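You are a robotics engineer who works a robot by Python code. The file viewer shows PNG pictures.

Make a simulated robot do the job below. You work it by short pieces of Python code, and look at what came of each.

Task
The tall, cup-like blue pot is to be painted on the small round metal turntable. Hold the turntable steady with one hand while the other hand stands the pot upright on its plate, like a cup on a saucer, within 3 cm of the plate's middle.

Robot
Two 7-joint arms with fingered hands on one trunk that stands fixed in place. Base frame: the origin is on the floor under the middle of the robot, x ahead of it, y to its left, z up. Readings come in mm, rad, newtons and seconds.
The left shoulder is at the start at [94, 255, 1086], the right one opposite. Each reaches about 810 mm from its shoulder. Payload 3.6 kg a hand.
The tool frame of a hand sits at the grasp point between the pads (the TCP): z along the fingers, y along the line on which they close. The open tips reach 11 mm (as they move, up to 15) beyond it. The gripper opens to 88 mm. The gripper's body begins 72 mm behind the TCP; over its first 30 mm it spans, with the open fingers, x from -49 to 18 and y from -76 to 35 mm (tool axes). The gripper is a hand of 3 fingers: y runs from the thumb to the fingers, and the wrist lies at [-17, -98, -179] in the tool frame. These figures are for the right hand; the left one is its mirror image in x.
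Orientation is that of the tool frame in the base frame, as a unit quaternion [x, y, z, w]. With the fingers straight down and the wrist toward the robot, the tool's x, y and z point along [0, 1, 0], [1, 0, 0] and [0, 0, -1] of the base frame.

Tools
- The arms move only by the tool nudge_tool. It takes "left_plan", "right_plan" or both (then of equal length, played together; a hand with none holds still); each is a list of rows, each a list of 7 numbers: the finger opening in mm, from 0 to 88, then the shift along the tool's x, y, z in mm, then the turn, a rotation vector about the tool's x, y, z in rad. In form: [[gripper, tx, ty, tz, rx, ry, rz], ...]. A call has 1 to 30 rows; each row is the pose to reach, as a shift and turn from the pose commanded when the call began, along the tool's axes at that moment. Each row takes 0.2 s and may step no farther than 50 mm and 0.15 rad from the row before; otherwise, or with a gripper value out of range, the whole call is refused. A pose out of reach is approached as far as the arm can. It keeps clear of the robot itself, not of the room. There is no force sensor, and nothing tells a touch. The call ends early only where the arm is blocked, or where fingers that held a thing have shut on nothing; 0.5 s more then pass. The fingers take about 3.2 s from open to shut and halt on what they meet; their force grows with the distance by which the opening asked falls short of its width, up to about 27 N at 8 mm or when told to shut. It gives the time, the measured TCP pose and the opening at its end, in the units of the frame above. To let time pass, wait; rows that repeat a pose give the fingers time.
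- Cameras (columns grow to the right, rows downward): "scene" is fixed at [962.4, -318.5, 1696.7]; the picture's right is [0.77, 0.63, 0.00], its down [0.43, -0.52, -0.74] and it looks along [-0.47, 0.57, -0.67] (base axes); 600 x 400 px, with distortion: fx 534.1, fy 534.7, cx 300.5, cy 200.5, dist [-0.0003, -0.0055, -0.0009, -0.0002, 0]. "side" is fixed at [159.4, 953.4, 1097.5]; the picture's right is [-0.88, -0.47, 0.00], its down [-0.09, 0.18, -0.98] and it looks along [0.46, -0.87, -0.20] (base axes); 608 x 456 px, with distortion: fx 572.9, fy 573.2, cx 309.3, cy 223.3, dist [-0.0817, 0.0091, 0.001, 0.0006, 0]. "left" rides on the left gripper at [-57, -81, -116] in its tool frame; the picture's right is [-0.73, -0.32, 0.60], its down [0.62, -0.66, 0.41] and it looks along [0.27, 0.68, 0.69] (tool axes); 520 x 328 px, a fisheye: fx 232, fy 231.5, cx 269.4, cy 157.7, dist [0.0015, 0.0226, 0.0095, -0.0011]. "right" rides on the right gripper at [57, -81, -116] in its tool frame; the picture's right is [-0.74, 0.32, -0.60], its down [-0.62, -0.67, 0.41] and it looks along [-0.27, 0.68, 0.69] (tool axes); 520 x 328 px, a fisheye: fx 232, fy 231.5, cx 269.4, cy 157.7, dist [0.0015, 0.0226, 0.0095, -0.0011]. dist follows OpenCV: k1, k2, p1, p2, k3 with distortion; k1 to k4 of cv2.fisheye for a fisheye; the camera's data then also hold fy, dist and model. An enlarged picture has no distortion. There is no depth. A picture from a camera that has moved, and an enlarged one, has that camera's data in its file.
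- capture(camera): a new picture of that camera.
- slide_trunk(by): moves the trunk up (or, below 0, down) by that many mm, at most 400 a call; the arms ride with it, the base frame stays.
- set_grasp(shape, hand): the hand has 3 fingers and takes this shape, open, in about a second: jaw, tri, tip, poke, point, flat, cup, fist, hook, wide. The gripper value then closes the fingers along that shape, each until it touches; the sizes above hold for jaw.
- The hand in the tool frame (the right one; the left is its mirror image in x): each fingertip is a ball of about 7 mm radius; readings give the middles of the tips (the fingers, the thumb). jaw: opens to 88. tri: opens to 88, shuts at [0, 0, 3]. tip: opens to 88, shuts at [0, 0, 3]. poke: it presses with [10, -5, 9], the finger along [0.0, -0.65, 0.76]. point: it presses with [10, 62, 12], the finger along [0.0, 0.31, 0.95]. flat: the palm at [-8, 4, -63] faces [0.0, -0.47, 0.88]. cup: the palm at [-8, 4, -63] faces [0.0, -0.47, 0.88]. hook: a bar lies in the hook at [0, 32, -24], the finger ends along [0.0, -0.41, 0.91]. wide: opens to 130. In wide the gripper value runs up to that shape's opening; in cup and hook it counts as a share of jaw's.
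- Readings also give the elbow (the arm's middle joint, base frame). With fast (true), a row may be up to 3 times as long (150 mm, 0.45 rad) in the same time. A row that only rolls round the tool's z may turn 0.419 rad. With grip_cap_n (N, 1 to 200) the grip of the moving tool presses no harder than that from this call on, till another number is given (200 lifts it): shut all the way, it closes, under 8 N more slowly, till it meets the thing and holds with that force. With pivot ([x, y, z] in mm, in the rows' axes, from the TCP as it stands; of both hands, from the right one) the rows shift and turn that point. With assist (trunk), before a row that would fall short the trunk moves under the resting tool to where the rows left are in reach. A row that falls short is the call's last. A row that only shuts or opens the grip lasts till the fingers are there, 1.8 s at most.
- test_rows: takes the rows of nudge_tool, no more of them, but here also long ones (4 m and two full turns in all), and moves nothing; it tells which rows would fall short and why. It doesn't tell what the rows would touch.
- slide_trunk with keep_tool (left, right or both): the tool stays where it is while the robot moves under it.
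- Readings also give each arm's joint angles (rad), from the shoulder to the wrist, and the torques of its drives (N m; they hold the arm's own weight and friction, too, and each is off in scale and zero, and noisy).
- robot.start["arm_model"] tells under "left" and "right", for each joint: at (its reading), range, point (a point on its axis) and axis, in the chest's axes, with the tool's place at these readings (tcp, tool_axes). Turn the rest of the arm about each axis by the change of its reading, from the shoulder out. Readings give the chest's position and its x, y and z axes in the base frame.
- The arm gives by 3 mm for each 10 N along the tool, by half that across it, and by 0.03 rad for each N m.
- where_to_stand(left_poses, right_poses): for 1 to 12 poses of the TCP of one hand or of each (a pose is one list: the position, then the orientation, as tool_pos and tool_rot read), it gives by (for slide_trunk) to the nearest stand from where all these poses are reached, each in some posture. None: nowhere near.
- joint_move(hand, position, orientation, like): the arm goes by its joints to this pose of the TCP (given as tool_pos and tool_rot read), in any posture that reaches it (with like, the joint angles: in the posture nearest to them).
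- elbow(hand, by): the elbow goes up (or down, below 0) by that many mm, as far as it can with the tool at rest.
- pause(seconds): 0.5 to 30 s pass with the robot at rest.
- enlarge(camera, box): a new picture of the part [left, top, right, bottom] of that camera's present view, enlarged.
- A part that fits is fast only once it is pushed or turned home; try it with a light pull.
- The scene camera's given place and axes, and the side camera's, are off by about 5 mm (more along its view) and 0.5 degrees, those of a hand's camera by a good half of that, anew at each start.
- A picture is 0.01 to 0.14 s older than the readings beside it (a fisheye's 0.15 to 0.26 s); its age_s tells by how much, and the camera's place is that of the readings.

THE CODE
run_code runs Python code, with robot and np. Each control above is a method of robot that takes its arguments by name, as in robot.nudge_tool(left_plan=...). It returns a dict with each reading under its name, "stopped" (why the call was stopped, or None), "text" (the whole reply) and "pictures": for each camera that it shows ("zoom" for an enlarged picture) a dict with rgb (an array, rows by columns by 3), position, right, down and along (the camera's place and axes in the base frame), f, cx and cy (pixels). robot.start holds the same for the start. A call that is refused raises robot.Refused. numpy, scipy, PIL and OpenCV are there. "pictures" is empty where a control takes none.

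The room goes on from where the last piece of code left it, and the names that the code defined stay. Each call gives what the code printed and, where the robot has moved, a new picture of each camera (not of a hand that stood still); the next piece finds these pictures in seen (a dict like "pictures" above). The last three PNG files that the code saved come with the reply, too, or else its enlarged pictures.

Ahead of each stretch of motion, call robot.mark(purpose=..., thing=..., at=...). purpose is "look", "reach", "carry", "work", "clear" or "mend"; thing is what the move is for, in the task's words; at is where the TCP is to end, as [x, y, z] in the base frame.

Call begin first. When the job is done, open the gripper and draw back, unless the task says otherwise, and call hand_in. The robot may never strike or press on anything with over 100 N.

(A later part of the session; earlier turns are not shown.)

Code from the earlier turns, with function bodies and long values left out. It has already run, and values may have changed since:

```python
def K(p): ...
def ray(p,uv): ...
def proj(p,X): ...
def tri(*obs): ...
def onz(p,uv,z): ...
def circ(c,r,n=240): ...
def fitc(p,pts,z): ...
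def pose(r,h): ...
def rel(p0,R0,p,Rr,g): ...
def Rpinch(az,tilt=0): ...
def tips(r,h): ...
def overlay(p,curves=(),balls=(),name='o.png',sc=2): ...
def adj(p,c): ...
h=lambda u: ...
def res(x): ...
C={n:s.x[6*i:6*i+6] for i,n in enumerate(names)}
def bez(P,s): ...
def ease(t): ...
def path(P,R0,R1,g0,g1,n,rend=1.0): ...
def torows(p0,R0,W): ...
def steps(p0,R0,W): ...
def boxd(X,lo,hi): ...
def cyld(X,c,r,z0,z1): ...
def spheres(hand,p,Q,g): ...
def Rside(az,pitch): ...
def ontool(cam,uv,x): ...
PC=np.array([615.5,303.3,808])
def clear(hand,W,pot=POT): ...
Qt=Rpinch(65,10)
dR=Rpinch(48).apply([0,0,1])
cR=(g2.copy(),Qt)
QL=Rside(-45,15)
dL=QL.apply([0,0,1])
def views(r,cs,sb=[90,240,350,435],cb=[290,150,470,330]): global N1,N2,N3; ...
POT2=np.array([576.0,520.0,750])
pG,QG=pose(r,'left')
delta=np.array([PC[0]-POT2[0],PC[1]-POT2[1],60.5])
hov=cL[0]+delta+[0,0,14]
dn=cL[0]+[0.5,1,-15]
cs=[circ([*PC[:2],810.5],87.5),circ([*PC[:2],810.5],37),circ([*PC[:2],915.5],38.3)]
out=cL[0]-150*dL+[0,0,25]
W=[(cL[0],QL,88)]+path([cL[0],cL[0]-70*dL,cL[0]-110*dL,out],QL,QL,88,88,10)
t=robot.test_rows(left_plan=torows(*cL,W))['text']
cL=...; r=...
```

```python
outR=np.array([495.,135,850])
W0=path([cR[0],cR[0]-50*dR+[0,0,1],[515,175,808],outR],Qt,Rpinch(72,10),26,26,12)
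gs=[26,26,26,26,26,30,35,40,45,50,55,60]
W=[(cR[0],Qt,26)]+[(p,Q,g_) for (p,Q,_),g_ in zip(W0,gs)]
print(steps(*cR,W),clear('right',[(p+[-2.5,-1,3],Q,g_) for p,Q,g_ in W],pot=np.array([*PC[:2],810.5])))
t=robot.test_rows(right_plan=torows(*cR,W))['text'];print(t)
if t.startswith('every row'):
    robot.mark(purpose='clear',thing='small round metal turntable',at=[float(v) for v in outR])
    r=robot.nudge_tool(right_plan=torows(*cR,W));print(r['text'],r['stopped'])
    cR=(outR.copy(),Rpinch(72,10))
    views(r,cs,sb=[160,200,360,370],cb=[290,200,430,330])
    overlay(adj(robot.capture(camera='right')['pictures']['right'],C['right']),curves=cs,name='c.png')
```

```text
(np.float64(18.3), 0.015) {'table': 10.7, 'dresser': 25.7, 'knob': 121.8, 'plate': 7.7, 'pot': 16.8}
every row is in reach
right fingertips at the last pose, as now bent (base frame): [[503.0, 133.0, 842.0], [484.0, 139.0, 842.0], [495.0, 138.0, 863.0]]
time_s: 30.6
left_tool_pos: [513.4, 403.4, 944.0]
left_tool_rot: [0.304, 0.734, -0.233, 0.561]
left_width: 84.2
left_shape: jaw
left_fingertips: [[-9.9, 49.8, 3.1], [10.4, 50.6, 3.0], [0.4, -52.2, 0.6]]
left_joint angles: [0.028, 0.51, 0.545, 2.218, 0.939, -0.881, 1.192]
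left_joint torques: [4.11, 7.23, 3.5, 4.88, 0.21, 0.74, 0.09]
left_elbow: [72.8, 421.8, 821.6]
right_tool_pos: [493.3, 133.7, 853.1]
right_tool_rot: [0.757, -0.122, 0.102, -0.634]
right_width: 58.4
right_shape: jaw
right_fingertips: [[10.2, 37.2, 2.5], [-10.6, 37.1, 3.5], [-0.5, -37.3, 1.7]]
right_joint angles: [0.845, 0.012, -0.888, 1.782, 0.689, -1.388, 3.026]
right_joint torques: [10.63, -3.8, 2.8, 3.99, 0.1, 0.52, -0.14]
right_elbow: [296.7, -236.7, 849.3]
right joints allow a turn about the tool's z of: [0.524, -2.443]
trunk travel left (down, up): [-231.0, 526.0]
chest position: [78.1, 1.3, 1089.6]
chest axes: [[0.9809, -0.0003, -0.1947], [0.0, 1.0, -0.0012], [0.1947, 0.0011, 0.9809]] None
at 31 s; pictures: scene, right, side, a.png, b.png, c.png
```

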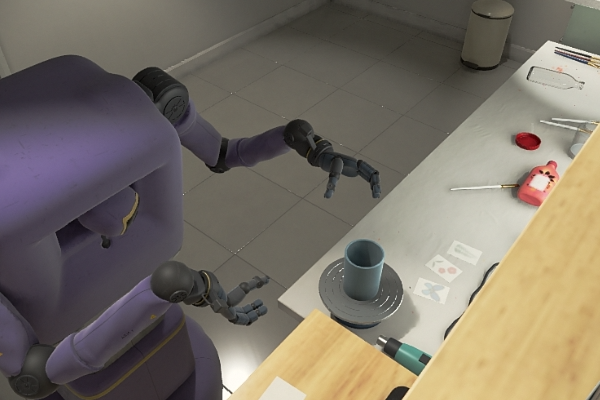

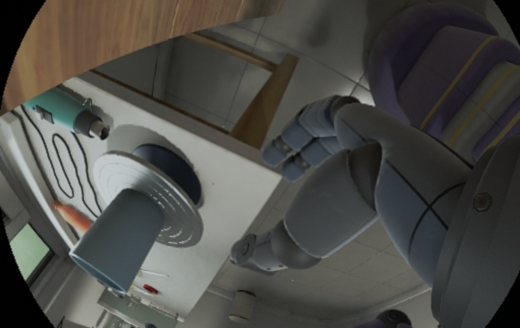

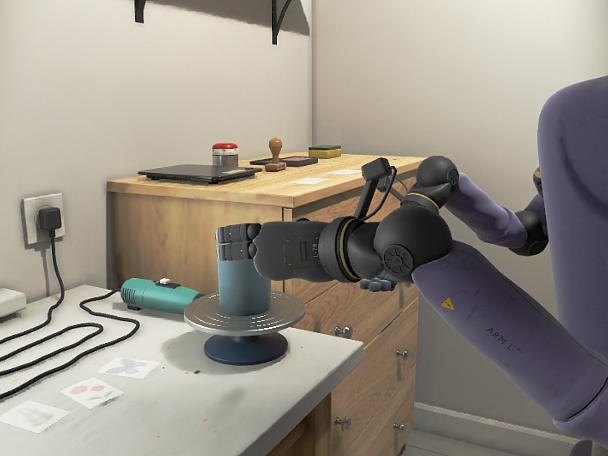

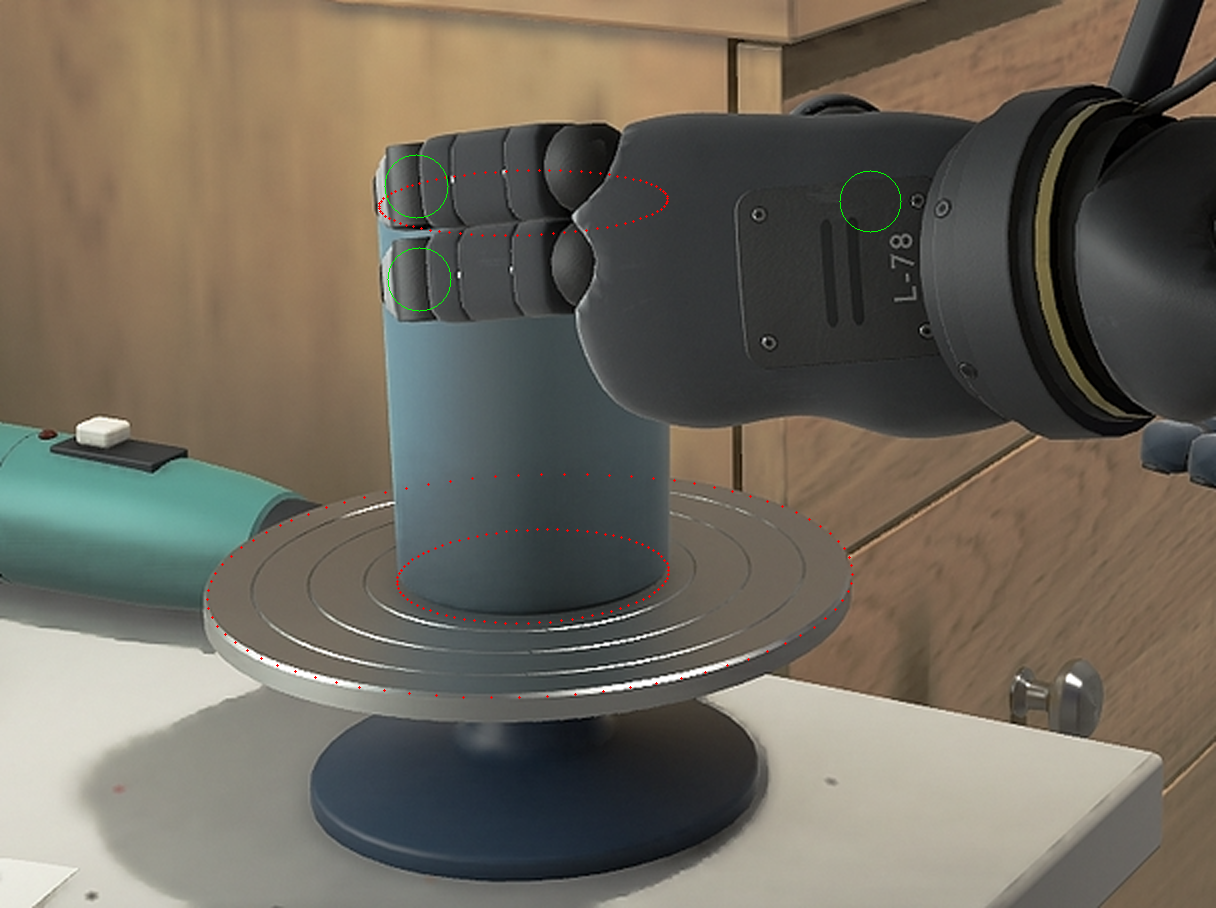

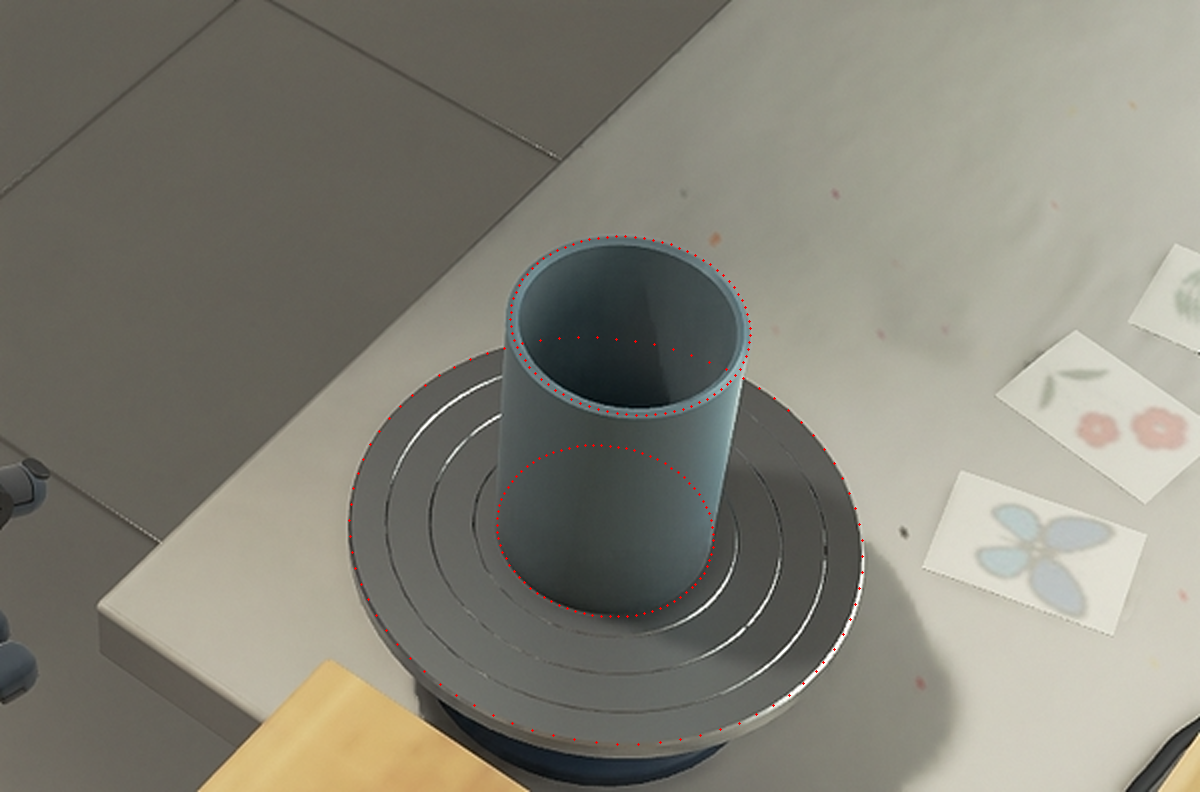

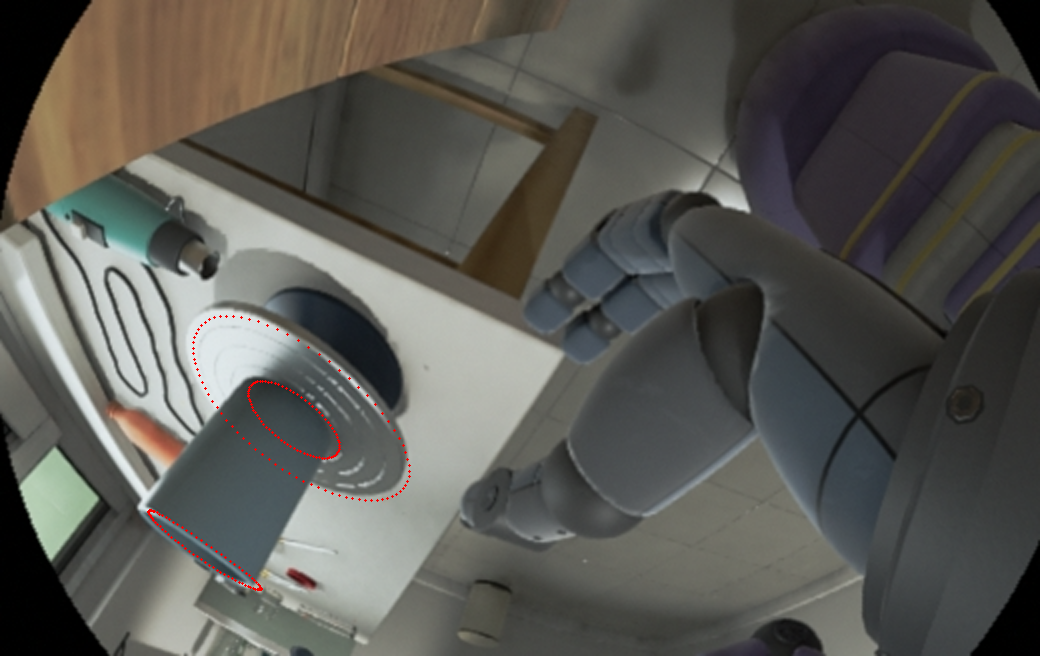

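Request:
hand_in()

```text
Handed in.
```

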